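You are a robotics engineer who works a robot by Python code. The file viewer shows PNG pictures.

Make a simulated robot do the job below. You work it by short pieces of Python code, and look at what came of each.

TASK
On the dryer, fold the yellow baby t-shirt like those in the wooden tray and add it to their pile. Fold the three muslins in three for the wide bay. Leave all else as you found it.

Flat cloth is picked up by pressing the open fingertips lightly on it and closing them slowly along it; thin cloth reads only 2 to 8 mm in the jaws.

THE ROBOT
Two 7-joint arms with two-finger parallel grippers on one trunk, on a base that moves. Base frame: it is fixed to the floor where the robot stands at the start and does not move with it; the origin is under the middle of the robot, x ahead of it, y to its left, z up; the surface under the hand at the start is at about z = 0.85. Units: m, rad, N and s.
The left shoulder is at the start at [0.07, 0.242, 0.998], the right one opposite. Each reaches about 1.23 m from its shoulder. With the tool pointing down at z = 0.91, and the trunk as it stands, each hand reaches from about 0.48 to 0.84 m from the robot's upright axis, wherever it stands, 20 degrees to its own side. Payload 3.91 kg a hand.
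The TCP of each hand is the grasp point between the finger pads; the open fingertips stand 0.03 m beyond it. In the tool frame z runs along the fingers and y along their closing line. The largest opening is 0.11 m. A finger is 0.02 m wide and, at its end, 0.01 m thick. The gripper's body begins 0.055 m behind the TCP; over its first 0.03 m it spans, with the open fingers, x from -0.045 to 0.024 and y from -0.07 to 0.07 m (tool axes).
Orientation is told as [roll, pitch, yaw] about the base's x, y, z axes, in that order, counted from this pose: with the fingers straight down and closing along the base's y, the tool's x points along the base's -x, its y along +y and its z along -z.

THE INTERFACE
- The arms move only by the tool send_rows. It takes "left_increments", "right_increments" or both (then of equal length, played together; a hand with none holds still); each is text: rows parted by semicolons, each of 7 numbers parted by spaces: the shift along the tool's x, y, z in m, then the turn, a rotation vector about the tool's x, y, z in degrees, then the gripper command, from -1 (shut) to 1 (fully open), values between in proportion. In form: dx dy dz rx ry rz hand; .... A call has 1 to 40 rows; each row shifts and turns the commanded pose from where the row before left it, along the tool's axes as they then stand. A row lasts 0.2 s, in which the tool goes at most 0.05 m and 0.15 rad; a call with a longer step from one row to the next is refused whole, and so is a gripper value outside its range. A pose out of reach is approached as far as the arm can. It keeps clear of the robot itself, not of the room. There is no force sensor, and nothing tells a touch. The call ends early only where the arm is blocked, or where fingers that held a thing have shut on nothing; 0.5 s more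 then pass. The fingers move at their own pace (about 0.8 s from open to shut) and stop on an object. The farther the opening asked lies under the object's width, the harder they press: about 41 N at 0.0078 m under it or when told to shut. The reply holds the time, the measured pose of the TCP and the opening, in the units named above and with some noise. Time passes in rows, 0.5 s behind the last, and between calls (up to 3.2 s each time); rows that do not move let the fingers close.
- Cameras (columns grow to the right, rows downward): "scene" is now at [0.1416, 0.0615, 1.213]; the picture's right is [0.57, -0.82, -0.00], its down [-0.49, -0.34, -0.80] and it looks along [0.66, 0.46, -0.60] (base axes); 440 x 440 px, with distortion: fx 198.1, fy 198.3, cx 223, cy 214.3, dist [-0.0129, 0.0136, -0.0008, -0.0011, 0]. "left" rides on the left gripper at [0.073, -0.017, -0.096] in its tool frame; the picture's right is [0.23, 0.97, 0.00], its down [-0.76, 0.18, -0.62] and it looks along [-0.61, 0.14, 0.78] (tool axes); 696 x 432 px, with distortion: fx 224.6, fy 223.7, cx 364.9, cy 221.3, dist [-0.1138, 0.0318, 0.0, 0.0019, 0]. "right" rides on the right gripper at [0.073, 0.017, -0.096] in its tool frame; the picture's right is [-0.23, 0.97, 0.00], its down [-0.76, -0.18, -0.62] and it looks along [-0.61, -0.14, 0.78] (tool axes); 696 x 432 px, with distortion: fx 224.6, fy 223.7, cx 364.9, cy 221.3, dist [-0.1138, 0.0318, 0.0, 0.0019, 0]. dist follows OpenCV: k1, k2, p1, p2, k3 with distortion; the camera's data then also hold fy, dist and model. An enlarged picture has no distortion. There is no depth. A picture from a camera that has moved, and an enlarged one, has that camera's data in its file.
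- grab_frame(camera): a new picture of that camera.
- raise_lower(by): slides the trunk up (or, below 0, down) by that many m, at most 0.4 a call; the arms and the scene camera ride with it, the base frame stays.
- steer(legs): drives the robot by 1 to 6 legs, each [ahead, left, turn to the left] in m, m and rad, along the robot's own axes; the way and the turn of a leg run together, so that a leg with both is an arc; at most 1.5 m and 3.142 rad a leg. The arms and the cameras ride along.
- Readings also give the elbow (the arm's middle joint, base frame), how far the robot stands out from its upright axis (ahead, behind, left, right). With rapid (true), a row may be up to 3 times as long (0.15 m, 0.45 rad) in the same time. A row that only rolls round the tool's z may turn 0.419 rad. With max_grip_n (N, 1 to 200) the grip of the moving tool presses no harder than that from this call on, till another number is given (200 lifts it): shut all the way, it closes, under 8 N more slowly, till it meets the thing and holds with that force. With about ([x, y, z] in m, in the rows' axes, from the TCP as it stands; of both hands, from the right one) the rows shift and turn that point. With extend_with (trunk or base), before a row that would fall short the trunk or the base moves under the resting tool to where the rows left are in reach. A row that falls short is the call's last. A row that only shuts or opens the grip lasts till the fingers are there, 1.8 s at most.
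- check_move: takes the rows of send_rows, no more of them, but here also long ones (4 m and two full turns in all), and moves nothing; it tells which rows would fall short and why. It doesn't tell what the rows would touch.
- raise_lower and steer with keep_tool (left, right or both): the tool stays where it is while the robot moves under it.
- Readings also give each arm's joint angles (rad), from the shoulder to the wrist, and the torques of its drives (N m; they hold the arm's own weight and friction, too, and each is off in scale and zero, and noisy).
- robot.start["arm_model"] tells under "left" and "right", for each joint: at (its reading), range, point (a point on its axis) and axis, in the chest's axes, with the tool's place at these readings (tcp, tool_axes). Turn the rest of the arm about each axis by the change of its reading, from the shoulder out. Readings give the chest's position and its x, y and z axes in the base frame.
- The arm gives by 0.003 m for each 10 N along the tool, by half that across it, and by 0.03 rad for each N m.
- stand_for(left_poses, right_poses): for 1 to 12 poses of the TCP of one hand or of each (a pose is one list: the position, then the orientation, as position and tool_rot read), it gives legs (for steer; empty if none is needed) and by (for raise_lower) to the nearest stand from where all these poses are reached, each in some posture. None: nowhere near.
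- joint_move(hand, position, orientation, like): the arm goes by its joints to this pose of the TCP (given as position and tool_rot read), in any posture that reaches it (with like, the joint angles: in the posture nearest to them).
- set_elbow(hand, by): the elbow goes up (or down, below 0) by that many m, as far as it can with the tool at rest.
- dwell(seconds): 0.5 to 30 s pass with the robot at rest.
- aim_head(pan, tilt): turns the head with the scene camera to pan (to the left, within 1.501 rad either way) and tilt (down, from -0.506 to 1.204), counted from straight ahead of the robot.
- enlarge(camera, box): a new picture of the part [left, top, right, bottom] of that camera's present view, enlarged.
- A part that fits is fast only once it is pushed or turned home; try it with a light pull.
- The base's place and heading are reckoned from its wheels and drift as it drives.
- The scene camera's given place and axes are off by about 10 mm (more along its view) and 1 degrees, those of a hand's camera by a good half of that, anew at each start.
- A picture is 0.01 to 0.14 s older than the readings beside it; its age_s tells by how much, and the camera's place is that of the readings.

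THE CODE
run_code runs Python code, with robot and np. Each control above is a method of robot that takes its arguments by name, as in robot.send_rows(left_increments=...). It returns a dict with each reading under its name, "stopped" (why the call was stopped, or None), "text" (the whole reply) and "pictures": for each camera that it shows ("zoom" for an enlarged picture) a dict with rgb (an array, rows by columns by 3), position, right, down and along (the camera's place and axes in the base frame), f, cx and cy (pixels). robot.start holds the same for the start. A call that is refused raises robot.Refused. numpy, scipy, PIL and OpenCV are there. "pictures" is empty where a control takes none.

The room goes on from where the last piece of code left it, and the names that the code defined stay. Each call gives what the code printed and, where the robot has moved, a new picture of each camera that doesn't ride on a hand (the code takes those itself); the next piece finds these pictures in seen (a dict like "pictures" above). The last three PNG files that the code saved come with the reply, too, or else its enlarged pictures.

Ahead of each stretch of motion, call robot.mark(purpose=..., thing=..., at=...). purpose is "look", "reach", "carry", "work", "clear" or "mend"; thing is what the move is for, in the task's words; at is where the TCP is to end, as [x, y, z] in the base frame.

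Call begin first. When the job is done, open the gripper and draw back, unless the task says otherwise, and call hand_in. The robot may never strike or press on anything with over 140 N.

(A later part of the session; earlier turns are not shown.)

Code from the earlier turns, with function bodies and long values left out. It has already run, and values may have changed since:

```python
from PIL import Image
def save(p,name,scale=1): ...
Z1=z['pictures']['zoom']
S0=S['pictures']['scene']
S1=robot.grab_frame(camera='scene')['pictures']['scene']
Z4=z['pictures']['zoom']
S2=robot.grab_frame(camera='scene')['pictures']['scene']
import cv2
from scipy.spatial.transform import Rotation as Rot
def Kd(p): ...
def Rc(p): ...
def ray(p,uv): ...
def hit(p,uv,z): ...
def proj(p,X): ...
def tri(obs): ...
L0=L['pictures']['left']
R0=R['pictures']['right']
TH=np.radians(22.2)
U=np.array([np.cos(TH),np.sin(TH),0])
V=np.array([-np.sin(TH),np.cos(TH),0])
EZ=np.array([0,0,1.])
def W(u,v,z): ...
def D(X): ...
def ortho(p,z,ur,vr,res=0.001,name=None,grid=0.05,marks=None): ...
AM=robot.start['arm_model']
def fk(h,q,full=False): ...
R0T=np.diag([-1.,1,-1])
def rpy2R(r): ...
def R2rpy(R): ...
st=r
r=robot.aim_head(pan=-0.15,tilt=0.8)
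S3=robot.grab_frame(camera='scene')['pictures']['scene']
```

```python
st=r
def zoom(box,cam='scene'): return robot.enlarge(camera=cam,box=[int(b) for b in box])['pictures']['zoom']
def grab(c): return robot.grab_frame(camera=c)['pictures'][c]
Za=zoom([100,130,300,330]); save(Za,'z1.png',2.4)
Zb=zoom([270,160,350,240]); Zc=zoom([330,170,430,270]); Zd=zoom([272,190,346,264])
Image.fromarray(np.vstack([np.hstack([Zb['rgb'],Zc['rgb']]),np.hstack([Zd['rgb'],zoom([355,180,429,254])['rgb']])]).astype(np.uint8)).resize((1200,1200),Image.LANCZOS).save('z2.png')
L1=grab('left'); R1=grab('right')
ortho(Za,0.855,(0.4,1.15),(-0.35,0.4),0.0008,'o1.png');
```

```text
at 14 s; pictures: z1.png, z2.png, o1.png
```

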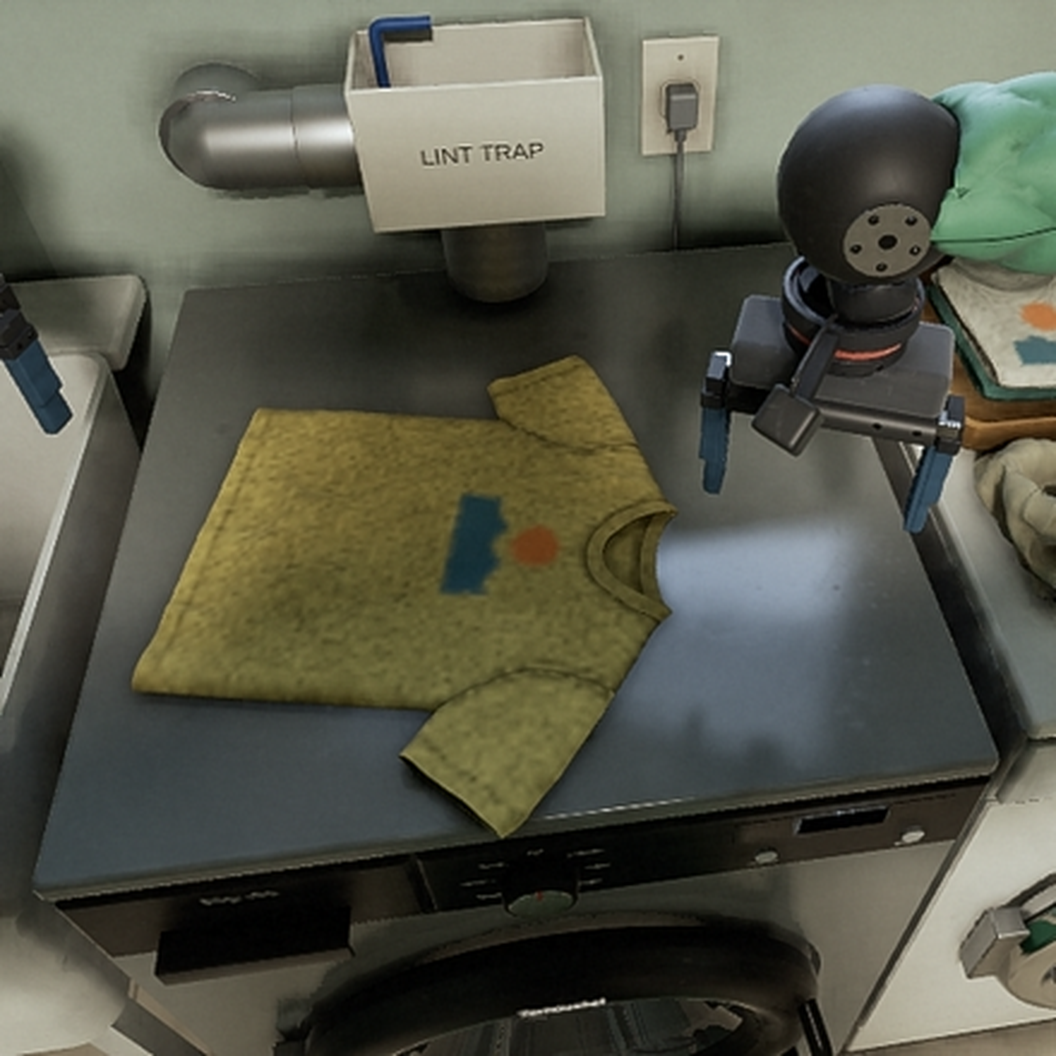

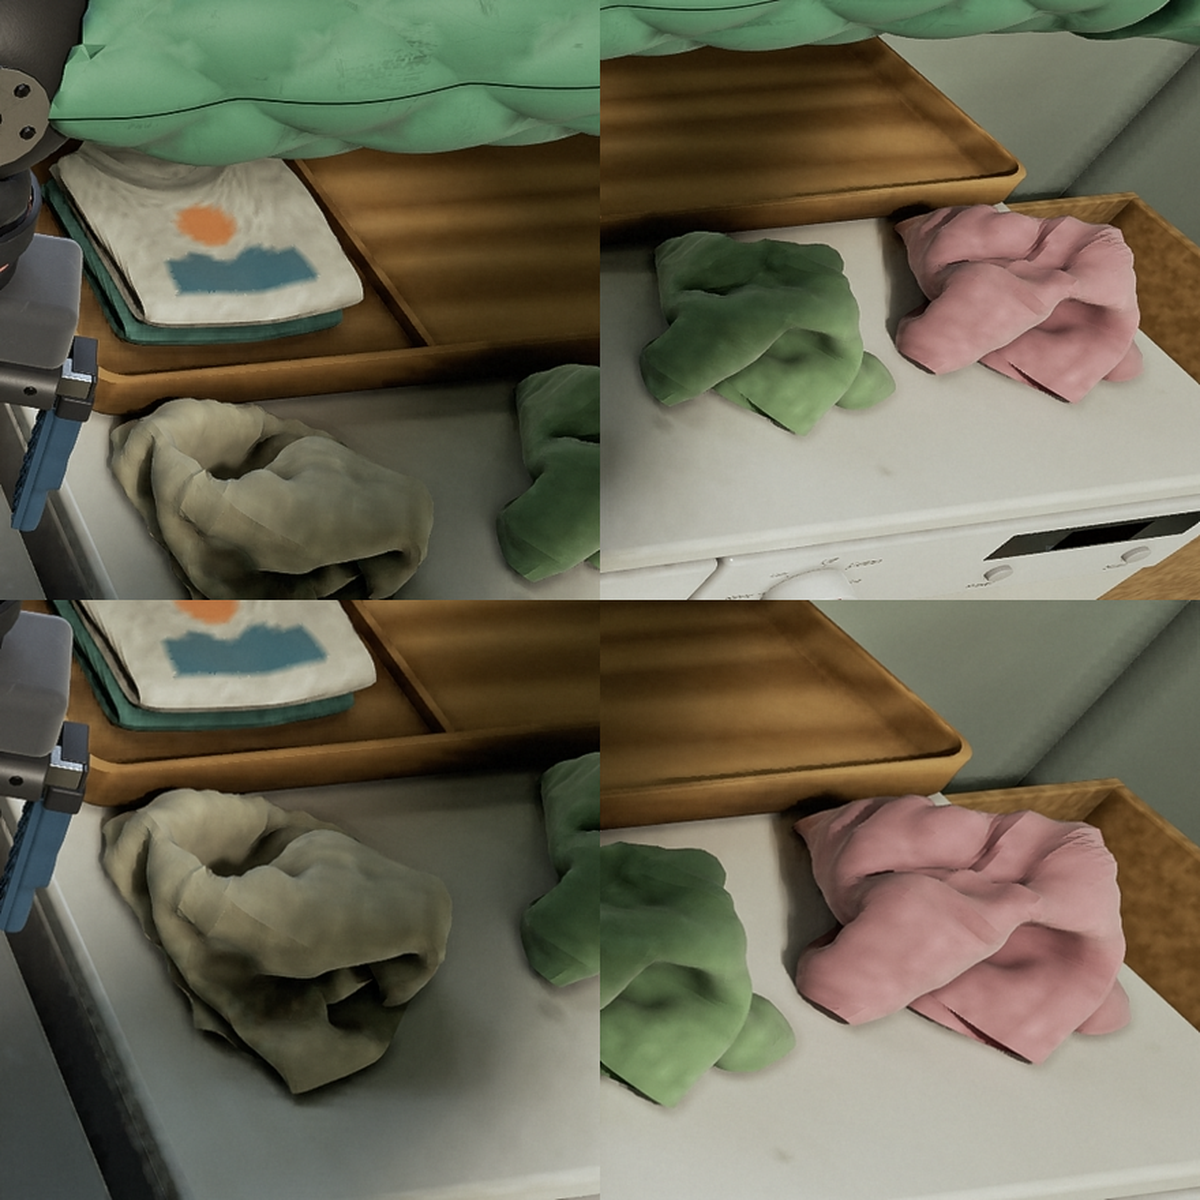

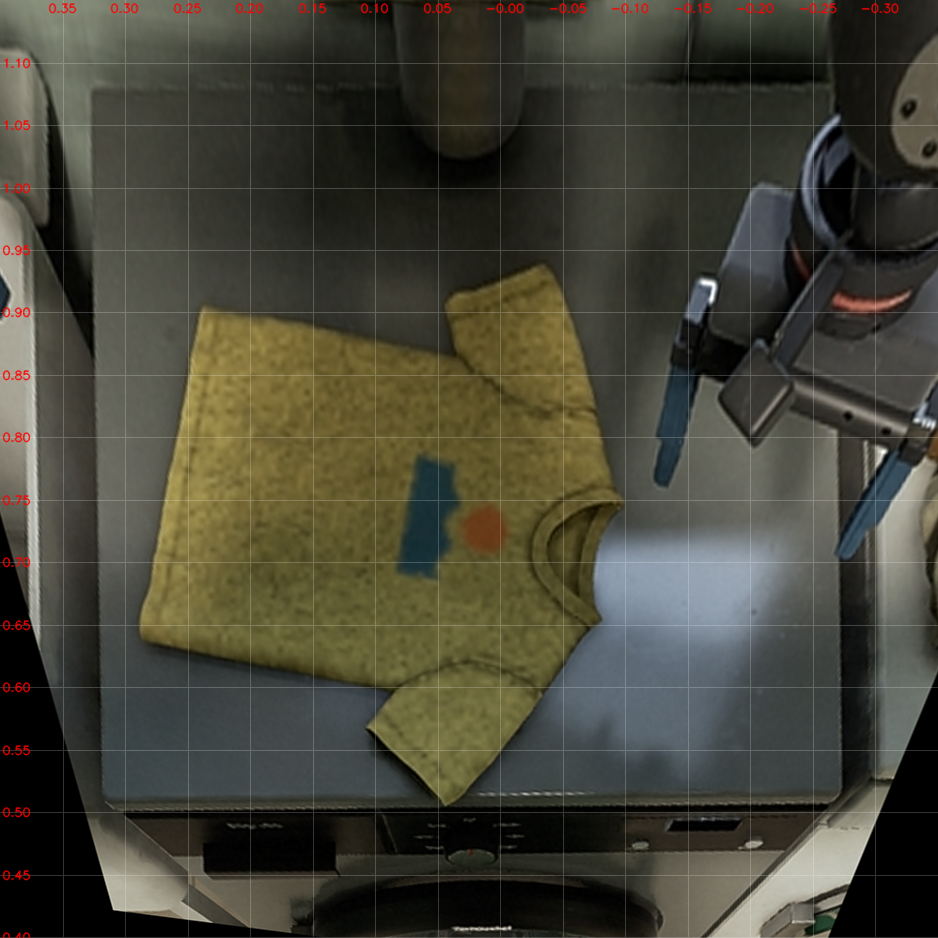

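```python
def pose(h,s=None):
    s=s or st
    return np.array(s[h+'_position']),rpy2R(s[h+'_tool_rot'])
def tipcorners(h,s=None):
    s=s or st
    P,Rt=pose(h,s); g=s[h+'_finger_gap']/2
    return np.array([P+Rt@np.array([x,sg*y,0.03]) for sg in(1,-1) for x,y in((0.01,g),(-0.01,g),(-0.01,g+0.01),(0.01,g+0.01))])
def overlay(p,X,scale=2,poly=4,col=(255,0,255)):
    im=cv2.resize(p['rgb'].astype(np.uint8),None,fx=scale,fy=scale,interpolation=cv2.INTER_CUBIC)
    px=(proj(p,X)+0.5)*scale-0.5
    if poly:
        for k in range(0,len(px),poly): cv2.polylines(im,[np.round(px[k:k+poly]*16).astype(np.int32)],True,col,1,cv2.LINE_AA,4)
    else:
        for q in px: cv2.circle(im,(int(round(q[0])),int(round(q[1]))),4,col,1,cv2.LINE_AA)
    return im
Ztl=zoom([60,160,134,234]); Ztr=zoom([220,170,294,244])
Image.fromarray(np.hstack([overlay(Ztl,tipcorners('left'),1.6),overlay(Ztr,tipcorners('right'),1.6)])).save('z1.png')
Image.fromarray(overlay(L1,tipcorners('left'),2)).save('l.png')
Image.fromarray(overlay(R1,tipcorners('right'),2)).save('r.png')
print(st['text'])
```

```text
time_s: 14.4
left_position: [0.5986, 0.6568, 0.9859]
left_tool_rot: [0.002, -0.005, 0.026]
left_finger_gap: 0.1099
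left_joint angles: [2.009, 0.96, -2.332, 1.897, 1.682, -1.117, 0.438]
left_joint torques: [38.95, -11.23, 14.77, -1.68, -0.09, -0.22, -0.53]
left_elbow: [0.159, 0.797, 1.394]
right_position: [0.6373, 0.0807, 1.023]
right_tool_rot: [0.004, -0.002, 0.021]
right_finger_gap: 0.1099
right_joint angles: [1.569, 0.956, -1.709, 2.365, 1.459, -1.47, 1.803]
right_joint torques: [29.05, -4.75, 15.53, 3.5, -0.35, 0.0, 0.54]
right_elbow: [0.715, -0.415, 1.27]
trunk travel left (down, up): [-0.724, 0.216]
robot x, y, heading: [0.0729, 0.0288, 0.407]
stands out: [0.8, 0.27, 0.77, 0.74]
chest position: [0.0839, 0.0357, 1.2751]
chest axes: [[0.9178, 0.397, -0.0087], [-0.397, 0.9178, -0.0007], [0.0077, 0.004, 1.0]]
head pan, tilt: [-0.148, 0.799]
at 14 s; pictures: z1.png, l.png, r.png
```

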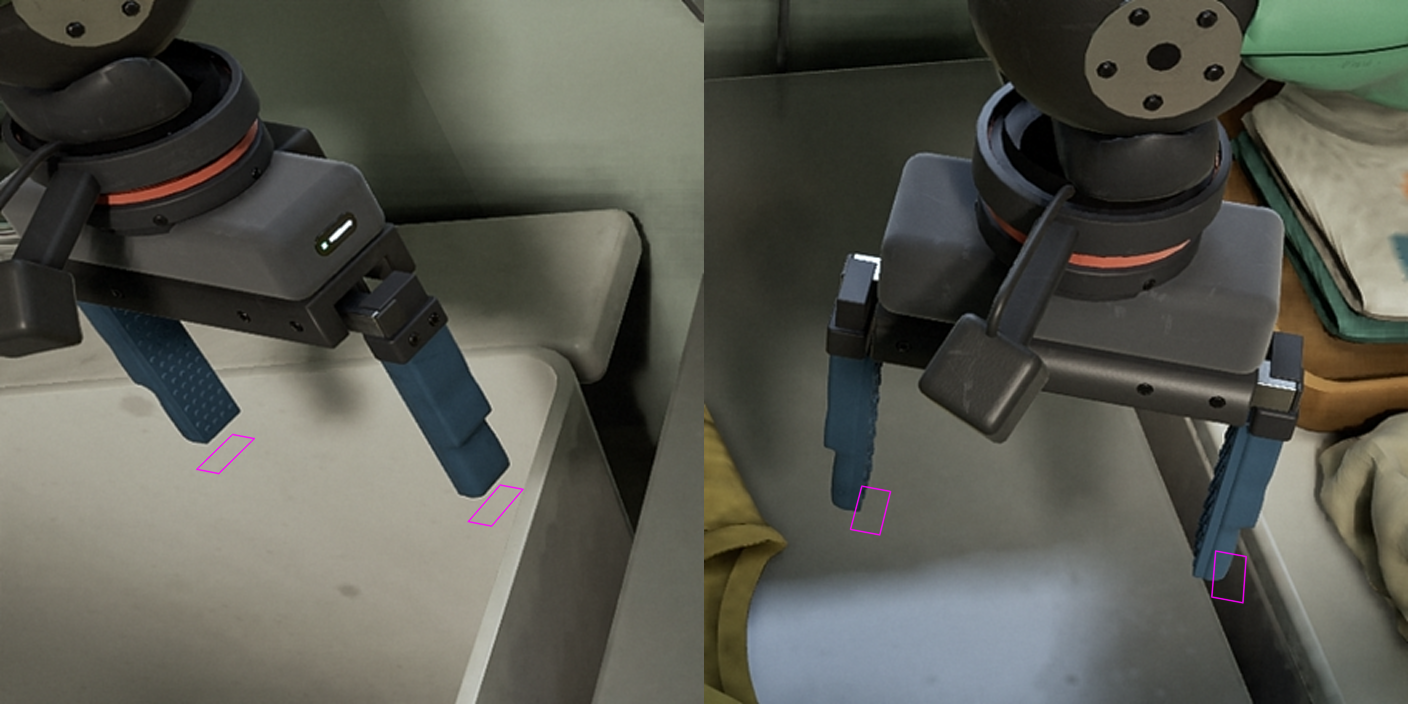

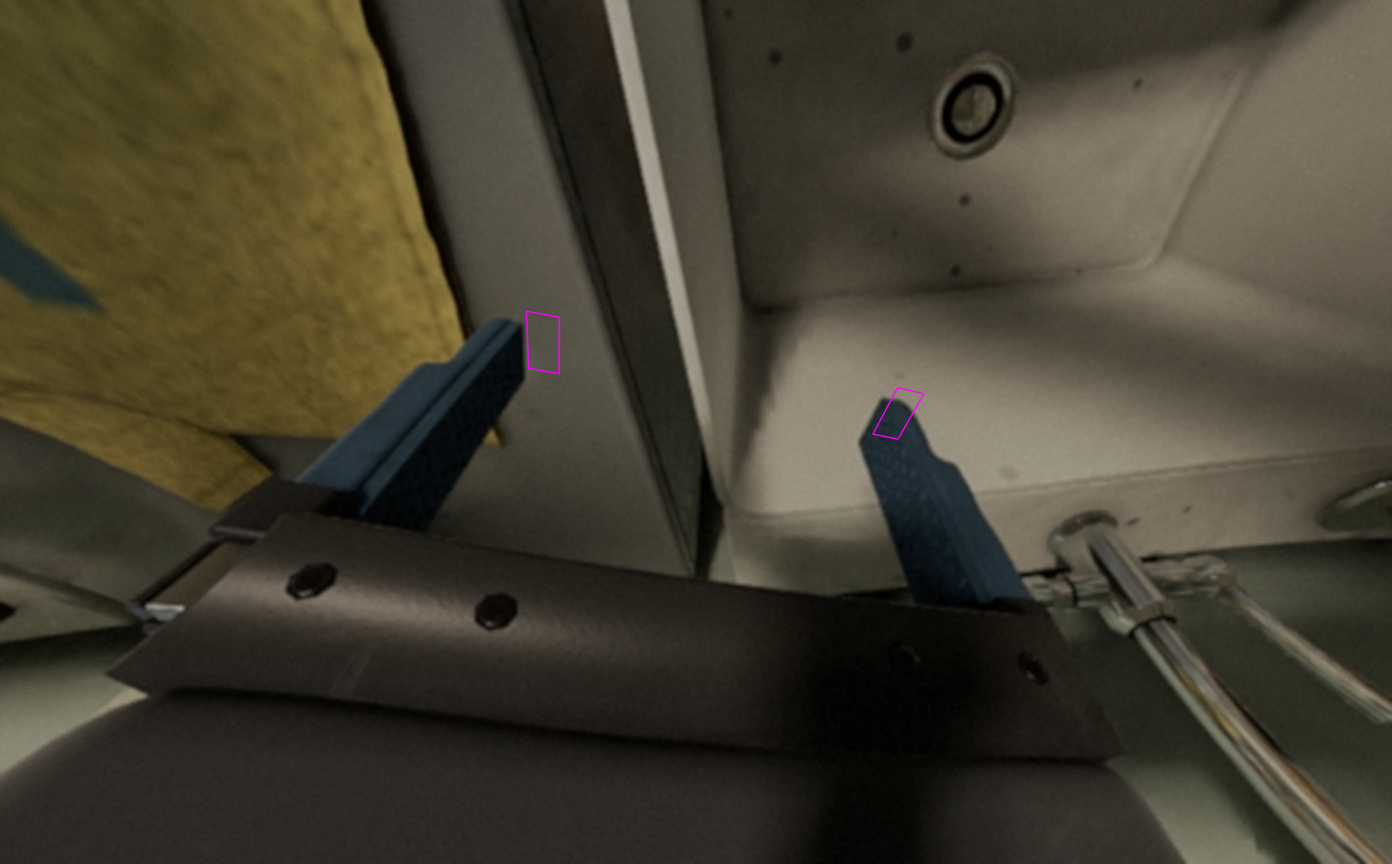

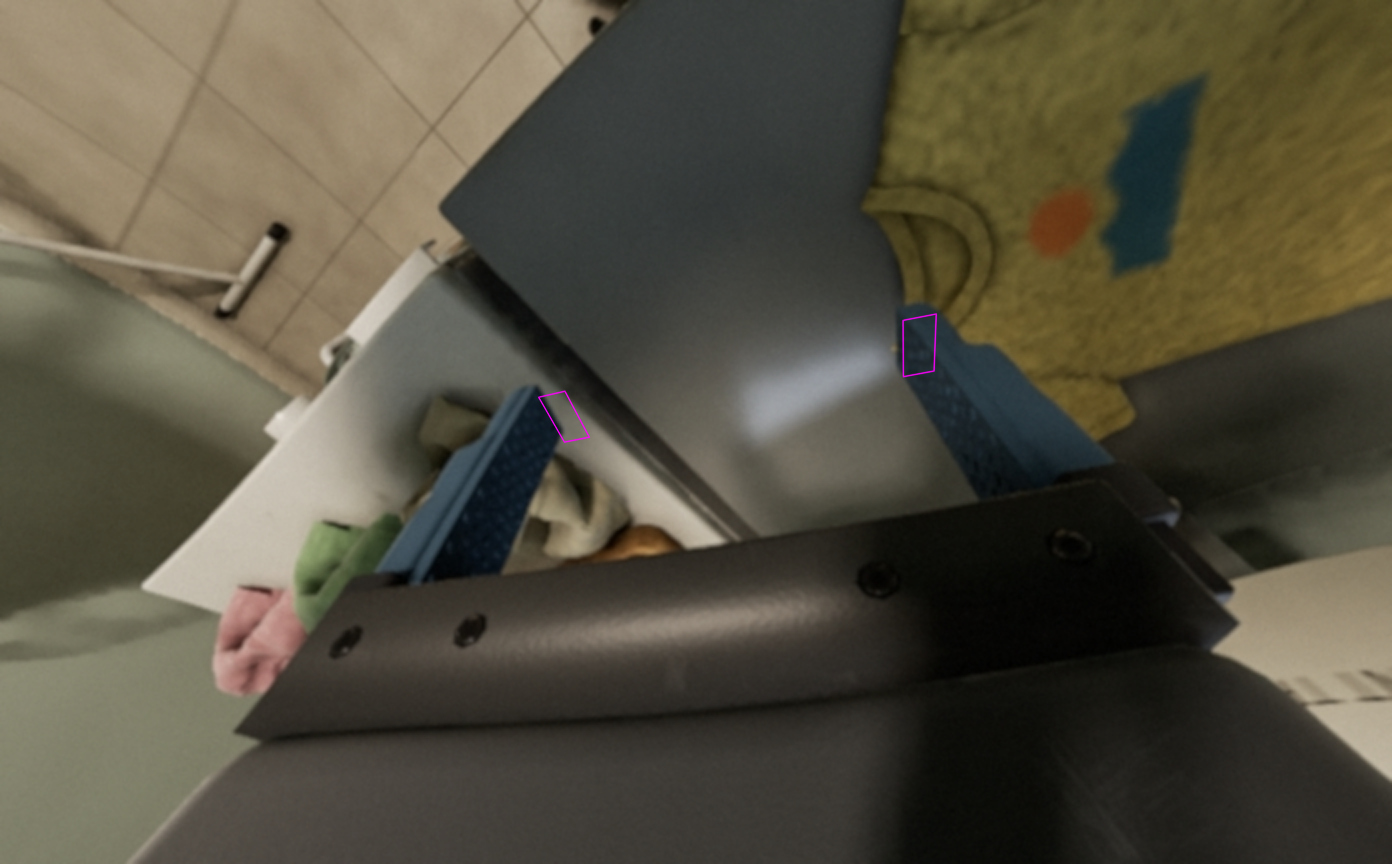

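```python
from scipy.optimize import least_squares
CAL={'scene':np.zeros(6),'left':np.zeros(6),'right':np.zeros(6)}
def corr(p,cam,c=None,off=None):
    c=CAL[cam] if c is None else c
    R=Rc(p); P=np.array(p['position'],float)+R@c[:3]; R=R@Rot.from_rotvec(c[3:]).as_matrix()
    if off is not None:
        Rz=Rot.from_euler('z',off[2]).as_matrix(); P=Rz@P+np.array([off[0],off[1],0]); R=Rz@R
    q=dict(p); q['position']=P; q['right']=R[:,0]; q['down']=R[:,1]; q['along']=R[:,2]; return q
def us(uv,s): return (np.array(uv,float)+0.5)/s-0.5
def tip(h,sx,sy,s=None):
    s=s or st; P,Rt=pose(h,s); return P+Rt@np.array([sx*0.01,sy*s[h+'_finger_gap']/2,0.03])
KN=[] # (pic,cam,uv,X,sigma_px)
for (sx,sy,uv) in[(1,-1,(522,323)),(-1,-1,(524,377)),(1,1,(882,399)),(-1,1,(860,442))]: KN.append((L1,'left',us(uv,2),tip('left',sx,sy),1.0))
for (sx,sy,uv) in[(1,-1,(538,388)),(-1,-1,(561,434)),(1,1,(898,311)),(-1,1,(898,367))]: KN.append((R1,'right',us(uv,2),tip('right',sx,sy),1.0))
for (sx,sy,uv) in[(1,1,(206,443)),(-1,1,(240,411)),(1,-1,(459,492))]: KN.append((Ztl,'scene',us(uv,1.6),tip('left',sx,sy),2))
for (sx,sy,uv) in[(1,1,(863-704,510)),(1,-1,(1194-704,576))]: KN.append((Ztr,'scene',us(uv,1.6),tip('right',sx,sy),2))
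FT={ 'sun':[(Za,'scene',us((535,546),2.4),0),(Z1,'scene',(285,206),1),(R1,'right',us((1062,222),2),0),(R0,'right',us((812,159),1.5),1),(S1,'scene',us((213,599),2.5),1)],
 'pf':[(Za,'scene',us((463,495),2.4),0),(Z1,'scene',(245,174),1),(R1,'right',us((1166,262),2),0),(R0,'right',us((893,185),1.5),1)],
 'pn':[(Za,'scene',us((441,592),2.4),0),(Z1,'scene',(221,213),1),(R1,'right',us((1208,73),2),0),(R0,'right',us((931,41),1.5),1)],
 'hemf':[(Za,'scene',us((258,409),2.4),0),(Z1,'scene',(139,123),1),(L1,'left',us((500,445),2),0),(L0,'left',us((388,329),1.5),1),(S2,'scene',us((985,605),2.5),1)],
 'cn':[(Za,'scene',us((672,612),2.4),0),(Z1,'scene',(374,257),1),(R1,'right',us((862,206),2),0),(R0,'right',us((659,150),1.5),1)],
 'cf':[(Za,'scene',us((678,512),2.4),0),(Z1,'scene',(386,210),1)],
 'sl':[(Za,'scene',us((503,838),2.4),0),(Z1,'scene',(228,341),1),(S1,'scene',us((190,764),2.5),1)],
 'BL':[(Za,'scene',us((186,291),2.4),0),(Z1,'scene',(117,78),1),(L1,'left',us((694,575),2),0)][:2],
 'FR':[(Za,'scene',us((998,764),2.4),0),(R1,'right',us((440,208),2),0),(R0,'right',us((344,158),1.5),1),(Z4,'scene',us((276,750),2),1)],
 'wFR':[(R1,'right',us((142,586),2),0),(R0,'right',us((126,441),1.5),1),(S1,'scene',us((822,480),2.5),1)],
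 'drain':[(S3,'scene',us((191,690),2.5),0),(L1,'left',us((972,106),2),0),(L0,'left',us((740,69),1.5),1)],
}
names=list(FT); X0=np.array([tri([(o[0],o[2]) for o in FT[n]])[0] for n in names])
def resid(x,verbose=False):
    c={'scene':x[0:6],'left':x[6:12],'right':x[12:18]}; off=x[18:21]; P=x[21:].reshape(-1,3); out=[]
    for p,cam,uv,X,s in KN:
        e=(proj(corr(p,cam,c[cam]),X)[0]-uv)/s; out+=list(e)
        if verbose: print('known',cam,e)
    for n,X in zip(names,P):
        for p,cam,uv,o in FT[n]:
            e=(proj(corr(p,cam,c[cam],off if o else None),X)[0]-uv)/1.0; out+=list(e)
            if verbose: print(n,cam,o,e)
    out+=list(x[0:6]/[.008,.008,.012,.015,.015,.015])+list(x[6:12]/[.005,.005,.007,.009,.009,.009])+list(x[12:18]/[.005,.005,.007,.009,.009,.009])+list(off/[.005,.005,.01])
    return np.array(out)
sol=least_squares(resid,np.r_[np.zeros(21),X0.ravel()],loss='soft_l1',x_scale=0.01)
resid(sol.x,True)
print(sol.x[:18].reshape(3,6),sol.x[18:21])
for n,X in zip(names,sol.x[21:].reshape(-1,3)): print(n,D(X))
```

```text
known left [ 0.0032 -0.6362]
known left [0.1886 2.047 ]
known left [ 0.5397 -1.7136]
known left [-1.017   1.0229]
known right [-0.0594 -1.0239]
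known right [2.1621 0.3847]
known right [-0.5123 -1.0887]
known right [-0.4275  1.0436]
known scene [-0.0236 -0.044 ]
known scene [ 0.5311 -0.777 ]
known scene [-0.9958  0.0669]
known scene [0.1083 0.3199]
known scene [-0.5932 -0.5458]
sun scene 0 [-0.2263  0.8248]
sun scene 1 [ 0.3433 -0.0754]
sun right 0 [ 0.349  -0.0805]
sun right 1 [0.1608 0.4332]
sun scene 1 [0.5813 0.6081]
pf scene 0 [-0.3684 -0.1206]
pf scene 1 [0.6011 0.641 ]
pf right 0 [ 0.4563 -0.898 ]
pf right 1 [0.0017 1.3151]
pn scene 0 [ 0.1177 -0.1004]
pn scene 1 [-0.0808  0.0335]
pn right 0 [0.0254 0.7179]
pn right 1 [-0.0643 -0.6837]
hemf scene 0 [0.3417 0.2226]
hemf scene 1 [ 0.0251 -0.5902]
hemf left 0 [ 0.0607 -0.2851]
hemf left 1 [ 0.2241 -0.1274]
hemf scene 1 [ 0.3171 -0.1097]
cn scene 0 [0.5575 0.7741]
cn scene 1 [-0.4701 -0.3784]
cn right 0 [-0.4412 -0.0275]
cn right 1 [0.2633 0.2418]
cf scene 0 [0.0837 0.0031]
cf scene 1 [-0.0471 -0.0117]
sl scene 0 [-0.1198 -0.0393]
sl scene 1 [ 0.1593 -0.0529]
sl scene 1 [-0.0425  0.2748]
BL scene 0 [ 0.2187 -0.046 ]
BL scene 1 [-0.1764 -0.0117]
FR scene 0 [ 0.1441 -1.1254]
FR right 0 [0.1637 0.3522]
FR right 1 [-0.6093 -0.2908]
FR scene 1 [-0.2004  0.662 ]
wFR right 0 [-0.3354 -0.1208]
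wFR right 1 [0.342  0.3513]
wFR scene 1 [-0.0814  0.5319]
drain scene 0 [-0.1695 -0.0012]
drain left 0 [0.2733 0.1896]
drain left 1 [-0.351  -0.1718]
[[ 0.0012  0.0066 -0.0037 -0.0022  0.0058 -0.0069]
 [ 0.0069 -0.0033  0.0084  0.0029  0.0045 -0.0005]
 [ 0.0021 -0.0003  0.0087 -0.0071  0.0198  0.0054]] [-0.0008  0.0012  0.0021]
sun [0.7125 0.0076 0.8546]
pf [0.7707 0.0607 0.8558]
pn [0.6799 0.076  0.8557]
hemf [0.8873 0.2298 0.8543]
cn [ 0.6453 -0.0877  0.8495]
cf [ 0.739  -0.1051  0.8491]
sl [0.498  0.0385 0.8471]
BL [1.0734 0.3235 0.8432]
FR [ 0.5124 -0.283   0.8401]
wFR [ 0.54   -0.9119  0.8413]
drain [0.756  0.6303 0.5659]
at 14 s; pictures: none, as the robot has not moved
```

```python
from scipy.ndimage import gaussian_filter1d
CAL={'scene':sol.x[0:6].copy(),'left':sol.x[6:12].copy(),'right':sol.x[12:18].copy()}
ORG=np.zeros(3)
def W(u,v,z): return ORG+u*U+v*V+z*EZ
def D(X):
    X=np.array(X,float)-ORG; return np.stack([X@U,X@V,X[...,2]],-1)
def Wm(A):
    A=np.array(A,float); return ORG+A[...,0:1]*U+A[...,1:2]*V+A[...,2:3]*EZ
def ortho(p,z,ur,vr,res=0.001,name=None,grid=0.05,marks=None,gain=1.0,ret='raw'):
    us_=np.arange(ur[1],ur[0],-res); vs=np.arange(vr[1],vr[0],-res)
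    uu,vv=np.meshgrid(us_,vs,indexing='ij')
    X=ORG+uu[...,None]*U+vv[...,None]*V+z*EZ
    px=proj(p,X.reshape(-1,3)).reshape(len(us_),len(vs),2).astype(np.float32)
    im=cv2.remap(p['rgb'].astype(np.uint8),px[...,0],px[...,1],cv2.INTER_CUBIC)
    raw=im.copy()
    if gain!=1: im=(255*(im/255.)**(1/gain)).astype(np.uint8)
    if grid:
        ov=im.copy()
        for u in np.arange(np.ceil(ur[0]/grid)*grid,ur[1],grid):
            r=int(round((ur[1]-u)/res)); cv2.line(ov,(0,r),(im.shape[1],r),(255,255,255),1)
        for v in np.arange(np.ceil(vr[0]/grid)*grid,vr[1],grid):
            c=int(round((vr[1]-v)/res)); cv2.line(ov,(c,0),(c,im.shape[0]),(255,255,255),1)
        im=cv2.addWeighted(im,0.82,ov,0.18,0)
        for u in np.arange(np.ceil(ur[0]/grid)*grid,ur[1],grid):
            r=int(round((ur[1]-u)/res)); cv2.putText(im,'%.2f'%u,(2,r+4),0,0.4,(255,0,0),1,cv2.LINE_AA)
        for v in np.arange(np.ceil(vr[0]/grid)*grid,vr[1],grid):
            c=int(round((vr[1]-v)/res)); cv2.putText(im,'%.2f'%v,(c-15,12),0,0.4,(255,0,0),1,cv2.LINE_AA)
    if marks is not None:
        for m in marks: cv2.circle(im,(int(round((vr[1]-m[1])/res)),int(round((ur[1]-m[0])/res))),4,(255,0,255),1,cv2.LINE_AA)
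    if name: Image.fromarray(im).save(name)
    return raw if ret=='raw' else im
def zoom(box,cam='scene'):
    p=robot.enlarge(camera=cam,box=[int(b) for b in box])['pictures']['zoom']; q=corr(p,cam); q['raw']=p; return q
def grab(c):
    p=robot.grab_frame(camera=c)['pictures'][c]; q=corr(p,c); q['raw']=p; return q
def zoomat(c,rad,cam='scene',ref=None):
    ref=ref or grab(cam)
    pts=Wm([[c[0]+a*rad,c[1]+b*rad,c[2]] for a in(-1,1) for b in(-1,1)]); px=proj(ref,pts)
    m=(px.max(0)+px.min(0))/2; s=max((px.max(0)-px.min(0)).max()/2,37); H,Wd=ref['rgb'].shape[:2]
    s=min(s,H/2-1); m=np.clip(m,[s,s],[Wd-s,H-s])
    return zoom([m[0]-s,m[1]-s,m[0]+s,m[1]+s],cam)
# hand state: fingertip u,v,z, yaw, lean to +u, lean to +v (deg), gap
def s2pose(s):
    l=np.radians(s[4])*U+np.radians(s[5])*V
    R=Rot.from_rotvec(np.cross(EZ,l)).as_matrix()@Rot.from_euler('z',TH+np.radians(s[3])).as_matrix()@R0T
    return W(*s[:3])-0.03*R[:,2],R
def pose2s(P,R,gap,yawref=0):
    b=-R[:,2]; ax=np.cross(EZ,b); n=np.linalg.norm(ax); rv=ax/n*np.arctan2(n,b[2]) if n>1e-9 else np.zeros(3)
    l=np.cross(rv,EZ); Rz=Rot.from_rotvec(-rv).as_matrix()@R@R0T.T
    yaw=np.degrees(np.arctan2(Rz[1,0],Rz[0,0])-TH); yaw=(yaw-yawref+180)%360-180+yawref
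    return np.r_[D(P+0.03*R[:,2]),yaw,np.degrees(l@U),np.degrees(l@V),gap]
CUR={}
def meas(h,s=None):
    s=s or st; return pose2s(*pose(h,s),s[h+'_finger_gap'],CUR[h][3] if h in CUR else 0)
def sync(hs=('left','right'),keepgap=True):
    for h in hs:
        m=meas(h)
        if h in CUR and keepgap: m[6]=CUR[h][6]
        CUR[h]=m
sync()
for h in CUR: CUR[h][6]=0.11
def fill(prev,w):
    w=list(w)+[None]*(7-len(w)); return np.array([p if a is None else a for p,a in zip(prev,w)],float)
def plan(left=None,right=None,v=0.04,w=7.5,smooth=0.7,start=None):
    start=start or CUR
    ws={h:x for h,x in(('left',left),('right',right)) if x is not None}; n=len(next(iter(ws.values())))
    P={}
    for h in ws:
        P[h]=[np.array(start[h],float)]
        for k in ws[h]: P[h].append(fill(P[h][-1],k))
        P[h]=np.array(P[h])
    vs=np.broadcast_to(v,(n,)); T=[0]
    for i in range(n):
        t=0.3
        for h in P:
            (p0,r0),(p1,r1)=s2pose(P[h][i]),s2pose(P[h][i+1]); d=P[h][i+1]-P[h][i]
            t=max(t,np.linalg.norm(p1-p0)/vs[i],np.linalg.norm(d[:3])/vs[i],np.linalg.norm(d[3:6])/w,abs(d[6])/0.03)
        T.append(T[-1]+t)
    T=np.array(T); pad=1.2*smooth; N=int(np.ceil(T[-1]+2*pad)); sc=(N-2*pad)/T[-1]; T=T*sc+pad
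    tt=np.arange(-40,(N+4)*10+1)/10.; out={}
    for h in P:
        X=np.stack([np.interp(tt,T,P[h][:,k]) for k in range(7)],1)
        if smooth>0: X[:,:6]=gaussian_filter1d(X[:,:6],smooth*10,axis=0,mode='nearest')
        X=X[50:41+N*10:10].copy(); X[-1]=P[h][-1]; out[h]=X
    return out
def rows(X,s0):
    out=[]; P,R=s2pose(s0)
    for s in X:
        P1,R1_=s2pose(s); d=R.T@(P1-P); rv=np.degrees(Rot.from_matrix(R.T@R1_).as_rotvec())
        out.append('%.5f %.5f %.5f %.4f %.4f %.4f %.4f'%(*d,*rv,np.clip(2*s[6]/0.11-1,-1,1))); P,R=P1,R1_
    return out
def report():
    for h in('left','right'): print(h,'tip',meas(h),'err',(meas(h)-CUR[h])[:3].round(4),'q',np.round(st[h+'_joint angles'],2),'elb',D(st[h+'_elbow']).round(2))
def play(pl,quiet=False,**kw):
    global st
    rw={h:rows(pl[h],CUR[h]) for h in pl}; N=len(next(iter(rw.values())))
    for a in range(0,N,40):
        st=robot.send_rows(**{h+'_increments':'; '.join(rw[h][a:a+40]) for h in rw},**kw)
        for h in pl: CUR[h]=pl[h][min(a+40,N)-1].copy()
        bad=st['stopped'] or any(np.linalg.norm((meas(h)-CUR[h])[:3])>0.012 for h in pl)
        if bad:
            print('STOP/OFF:',st['text']); report(); sync(list(pl)); raise RuntimeError('stopped')
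    if not quiet: print(N,'rows, t',st['time_s']); report()
def go(left=None,right=None,v=0.04,w=7.5,smooth=0.7,quiet=False,**kw): play(plan(left,right,v,w,smooth),quiet,**kw)
def check(left=None,right=None):
    kw={}
    for h,x in(('left',left),('right',right)):
        if x is None: continue
        P=[CUR[h]]
        for k in x: P.append(fill(P[-1],k))
        kw[h+'_increments']='; '.join(rows(P[1:],CUR[h]))
    print(robot.check_move(**kw)['text'])
def mark(purpose,thing,s): robot.mark(purpose=purpose,thing=thing,at=[float(round(a,4)) for a in s2pose(fill([0,0,0,0,0,0,0],s))[0]])
Zac=corr(Za,'scene'); S0c=corr(S0,'scene')
for n,a,b in[('tfl',(350,91),(598,274)),('tfr',(604,78),(733,279)),('bfl',(374,232),(596,358)),('bfr',(605,215),(716,366))]:
    X,e=tri([(Zac,us(a,2.4)),(S0c,us(b,2.5))]); print(n,D(X),e)
S3c=corr(S3,'scene')
X,e=tri([(S3c,us((93,200),2.5)),(S0c,us((373,96),2.5))]); print('sill',D(X),e)
ortho(Zac,0.852,(0.45,1.1),(-0.33,0.37),0.0007,'o1.png',gain=1.3)
report()
```

```text
tfl [1.0009 0.1213 1.0753] [0.0018 0.0018]
tfr [ 0.9946 -0.0778  1.0784] [0.001 0.001]
bfl [0.9965 0.1212 0.9486] [0.0023 0.0023]
bfr [ 0.9969 -0.0772  0.9505] [0.0019 0.0019]
sill [1.08   0.4996 1.2915] [0.0025 0.0025]
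left tip [  0.8026   0.3819   0.9559 -20.71    -0.3085  -0.0059   0.1099] err [0. 0. 0.] q [ 2.01  0.96 -2.33  1.9   1.68 -1.12  0.44] elb [0.45 0.68 1.39]
right tip [  0.6206  -0.166    0.993  -20.9966  -0.1891  -0.1729   0.1099] err [0. 0. 0.] q [ 1.57  0.96 -1.71  2.37  1.46 -1.47  1.8 ] elb [ 0.51 -0.65  1.27]
at 14 s; pictures: o1.png
```

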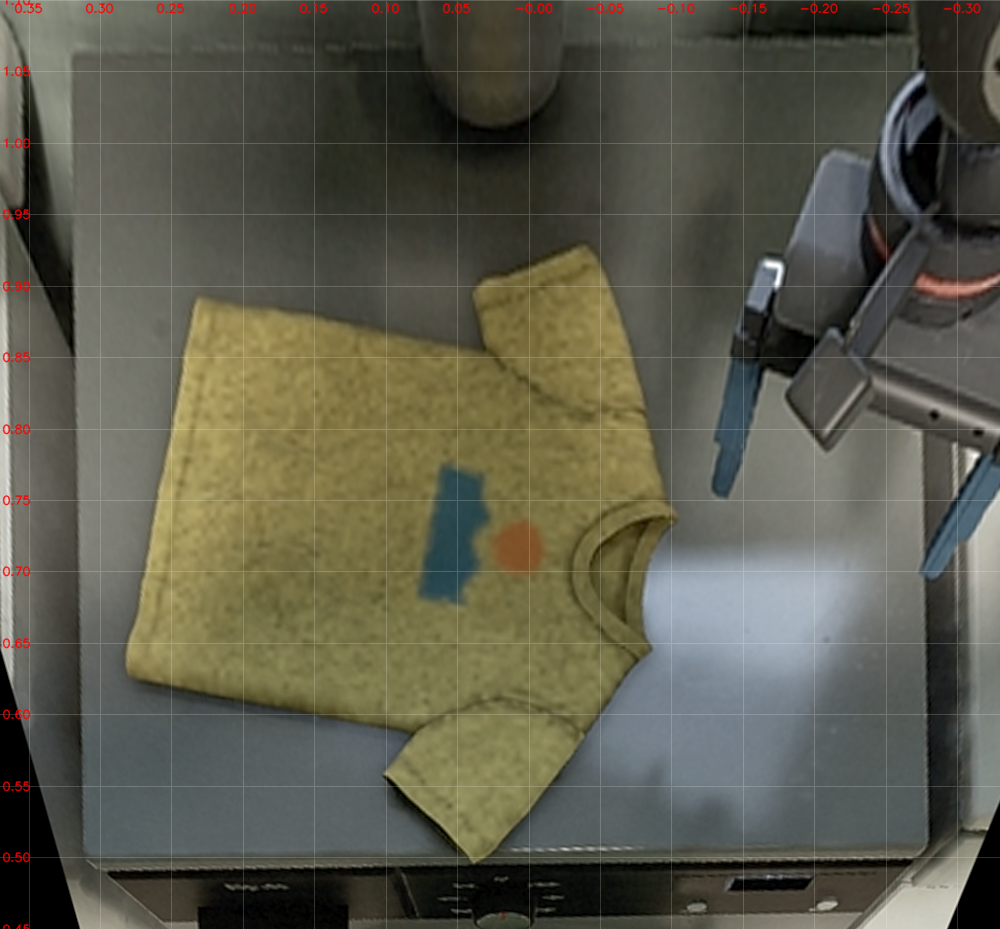

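```python
gL=[0.801,-0.064]; gR=[0.602,-0.024]
check(left=[[0.80,-0.0,0.93,-11,0,0,0.046],[*gL,0.85],[0.80,0.06,1.06],[0.83,0.10,1.2,30],[0.94,0.12,1.2,90],[0.58,0.12,0.86]],
      right=[[0.605,-0.04,0.93,-11,0,0,0.046],[*gR,0.85],[0.601,0.10,1.06],[0.70,-0.05,1.2,30],[0.94,-0.083,1.2,90],[0.58,-0.083,0.86]])
```

```text
every row is in reach
at 14 s; pictures: scene
```

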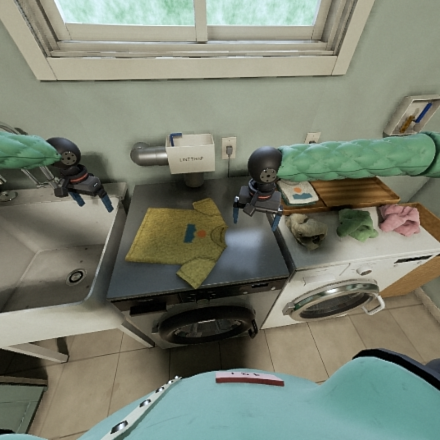

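```python
mark('reach','yellow baby t-shirt',[*gL,0.85,-11])
go(left=[[0.801,-0.03,0.92,-11,0,0,0.046],[*gL,0.872]],right=[[0.604,-0.035,0.92,-11,0,0,0.046],[*gR,0.872]],v=[0.045,0.03])
L2=grab('left'); R2=grab('right'); st2=st
Image.fromarray(np.vstack([overlay(L2,tipcorners('left'),1.5),overlay(R2,tipcorners('right'),1.5)])).save('h.png')
Z=zoomat([0.72,0.0,0.87],0.2); Image.fromarray(overlay(Z,np.vstack([tipcorners('left'),tipcorners('right')]),2.4)).save('z.png')
print(st['left_joint torques'],st['right_joint torques'])
```

```text
13 rows, t 18.2
left tip [  0.8005  -0.0644   0.8731 -11.0843  -0.1675  -0.2591   0.047 ] err [-0.0005 -0.0004  0.0011] q [ 1.69  0.27 -2.06  1.72  1.61 -1.1   1.2 ] elb [0.67 0.37 1.32]
right tip [  0.6014  -0.0246   0.8733 -11.0845   0.1345   0.0904   0.0478] err [-0.0006 -0.0006  0.0013] q [ 1.4   0.62 -1.8   2.25  1.25 -1.41  1.89] elb [ 0.62 -0.51  1.19]
[49.72, 0.01, 15.5, -1.34, -0.09, -0.32, -0.59] [35.35, -3.15, 16.0, 6.75, -0.33, -0.07, 0.5]
at 18 s; pictures: scene, h.png, z.png
```

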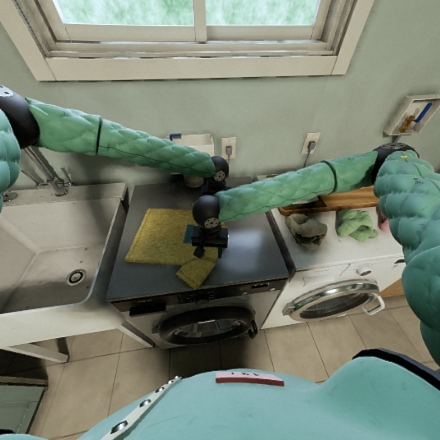

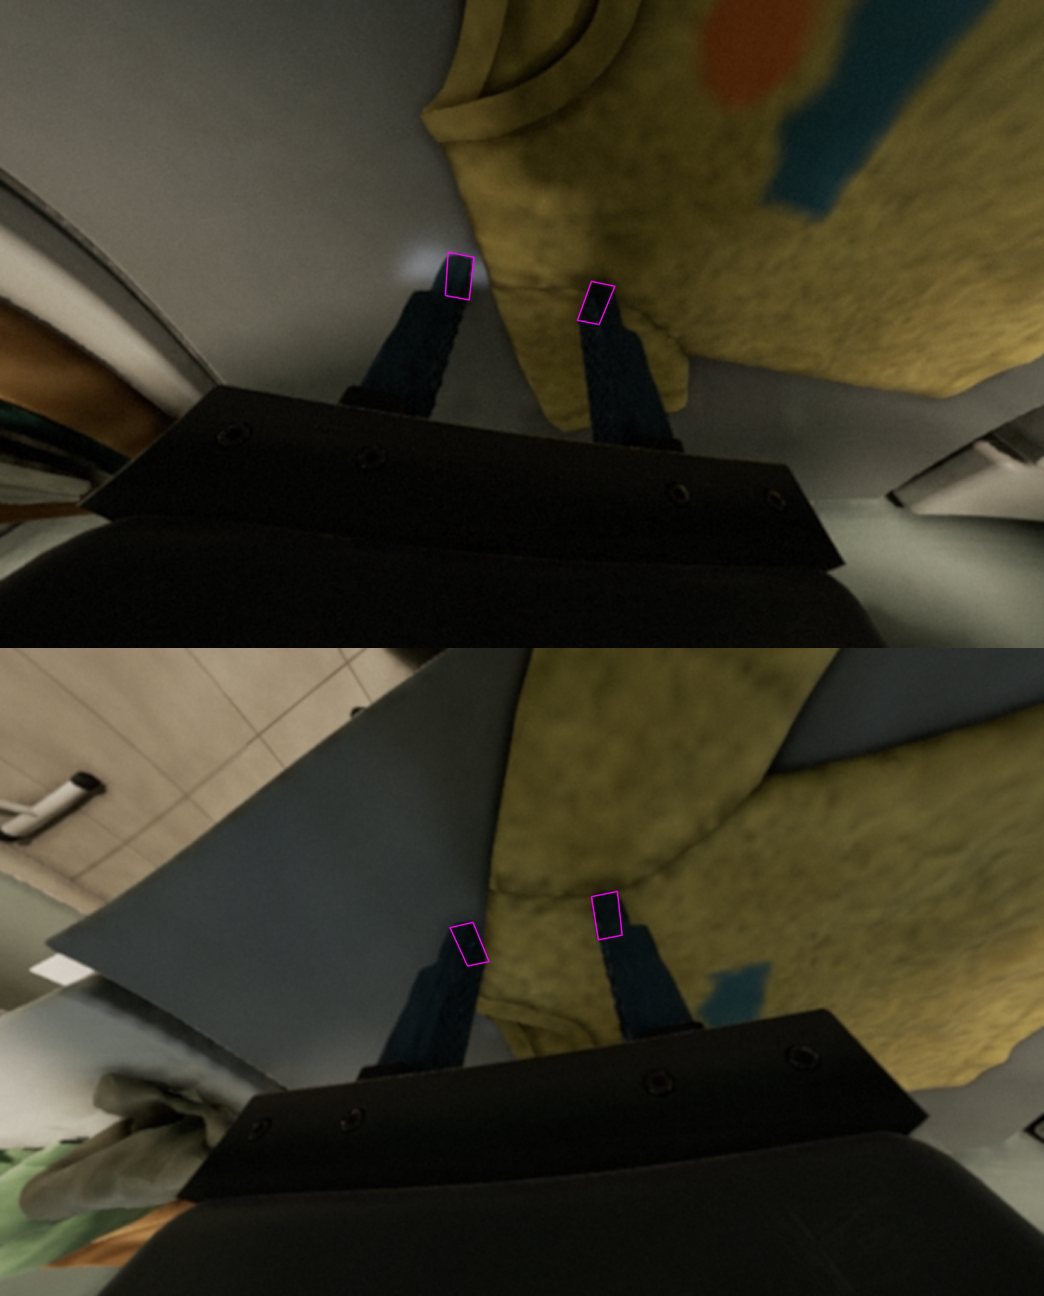

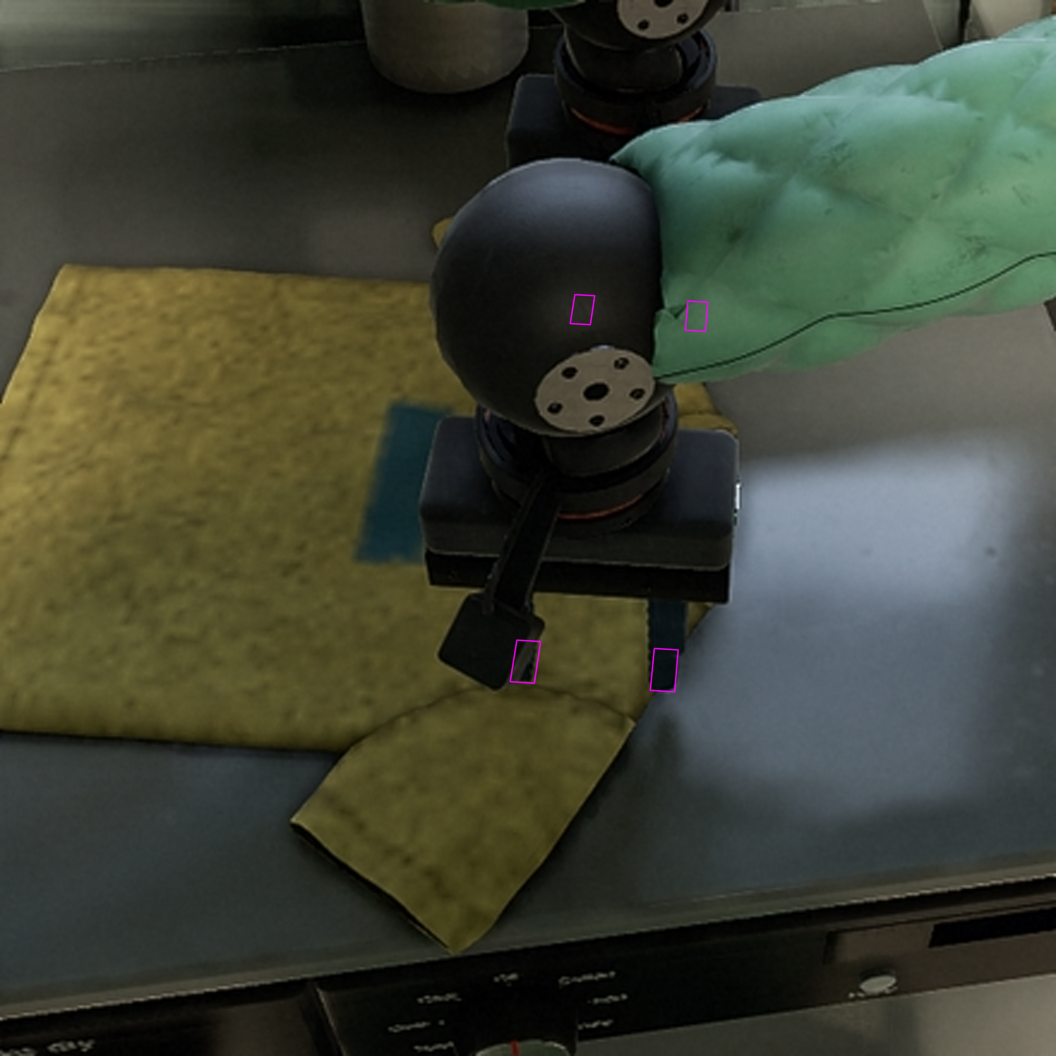

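```python
def step(dz,hs=('left','right')):
    pl={}
    for h in hs:
        s=CUR[h].copy(); s[2]+=dz; pl[h]=np.array([s])
    play(pl,quiet=True)
def show(hs=('left','right')):
    for h in hs: print(h,'cmd %.4f'%CUR[h][2],'meas %.4f'%meas(h)[2],'lean',meas(h)[4:6].round(2),'tq',st[h+'_joint torques'],'gap',st[h+'_finger_gap'])
step(-0.014); show()
act=['left','right']
for i in range(7):
    step(-0.003,act); show(act)
    act=[h for h in act if meas(h)[2]-CUR[h][2]<0.0022]
    if not act: break
```

```text
left cmd 0.8580 meas 0.8595 lean [-0.17 -0.26] tq [50.35, 0.43, 14.74, 0.71, -0.21, -0.25, -0.7] gap 0.047
right cmd 0.8580 meas 0.8593 lean [0.13 0.09] tq [34.62, -3.05, 15.89, 7.54, -0.45, -0.11, 0.55] gap 0.0478
left cmd 0.8550 meas 0.8564 lean [-0.17 -0.26] tq [49.02, -0.3, 15.54, -0.14, -0.29, -0.14, -0.65] gap 0.047
right cmd 0.8550 meas 0.8564 lean [0.25 0.07] tq [34.16, -3.13, 15.72, 7.9, -0.47, -0.08, 0.61] gap 0.0478
left cmd 0.8520 meas 0.8535 lean [-0.17 -0.26] tq [49.24, -0.4, 15.01, -0.94, -0.18, -0.22, -0.7] gap 0.044
right cmd 0.8520 meas 0.8536 lean [ 0.22 -0.04] tq [34.18, -2.33, 16.17, 6.99, -0.41, 0.05, 0.53] gap 0.0448
left cmd 0.8490 meas 0.8522 lean [-0.03 -0.17] tq [47.84, -0.41, 12.19, -0.5, -0.12, -0.25, -0.75] gap 0.044
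right cmd 0.8490 meas 0.8515 lean [ 0.15 -0.15] tq [32.71, -2.31, 14.41, 6.66, -0.26, 0.06, 0.51] gap 0.0446
at 21 s; pictures: scene
```

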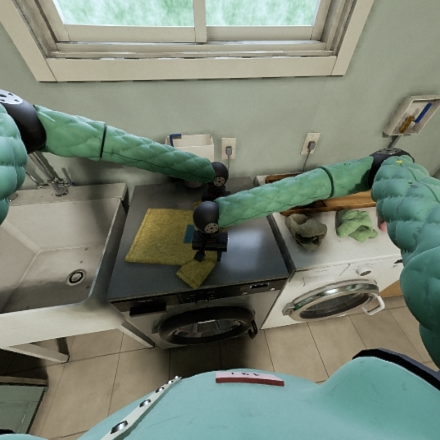

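```python
def hands(name='h.png',hs=('left','right'),scale=1.5,gain=1.5):
    global HP
    HP={h:grab(h) for h in hs}
    im=np.vstack([cv2.resize(HP[h]['rgb'].astype(np.uint8),None,fx=scale,fy=scale,interpolation=cv2.INTER_CUBIC) for h in hs])
    Image.fromarray((255*(im/255.)**(1/gain)).astype(np.uint8)).save(name)
def close(hs=('left','right'),stepg=0.007,dz=0.0,quiet=False):
    n=int(np.ceil(max(CUR[h][6] for h in hs)/stepg)); pl={}
    for h in hs:
        X=np.repeat(CUR[h][None],n+2,0); X[:n,6]=np.linspace(CUR[h][6],0,n+1)[1:]; X[n:,6]=0; X[:,2]+=dz; pl[h]=X
    play(pl,quiet=quiet)
def hz(name,hs=('left','right'),gain=1.6):
    ims=[zoom([250,110,470,290],h)['rgb'] for h in hs]
    Image.fromarray((255*(np.vstack(ims)/255.)**(1/gain)).astype(np.uint8)).save(name)
hz('h0.png')
close(dz=-0.001); show(); hz('h1.png')
```

```text
9 rows, t 29.6
left tip [  0.8004  -0.0639   0.8524 -11.1993   0.0902  -0.1347   0.0035] err [-0.0006  0.0001  0.0044] q [ 1.67  0.26 -2.08  1.7   1.6  -1.08  1.19] elb [0.67 0.36 1.31]
right tip [  0.6024  -0.0241   0.8515 -11.1989  -0.3033  -0.0568   0.0059] err [ 0.0004 -0.0001  0.0035] q [ 1.38  0.61 -1.83  2.23  1.21 -1.39  1.89] elb [ 0.61 -0.51  1.18]
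left cmd 0.8480 meas 0.8524 lean [ 0.09 -0.13] tq [46.18, -0.15, 13.7, -0.34, -0.43, -0.1, -0.67] gap 0.0035
right cmd 0.8480 meas 0.8515 lean [-0.3  -0.06] tq [32.2, -2.16, 12.8, 6.15, -0.31, -0.23, 0.57] gap 0.0059
at 30 s; pictures: scene, h0.png, h1.png
```

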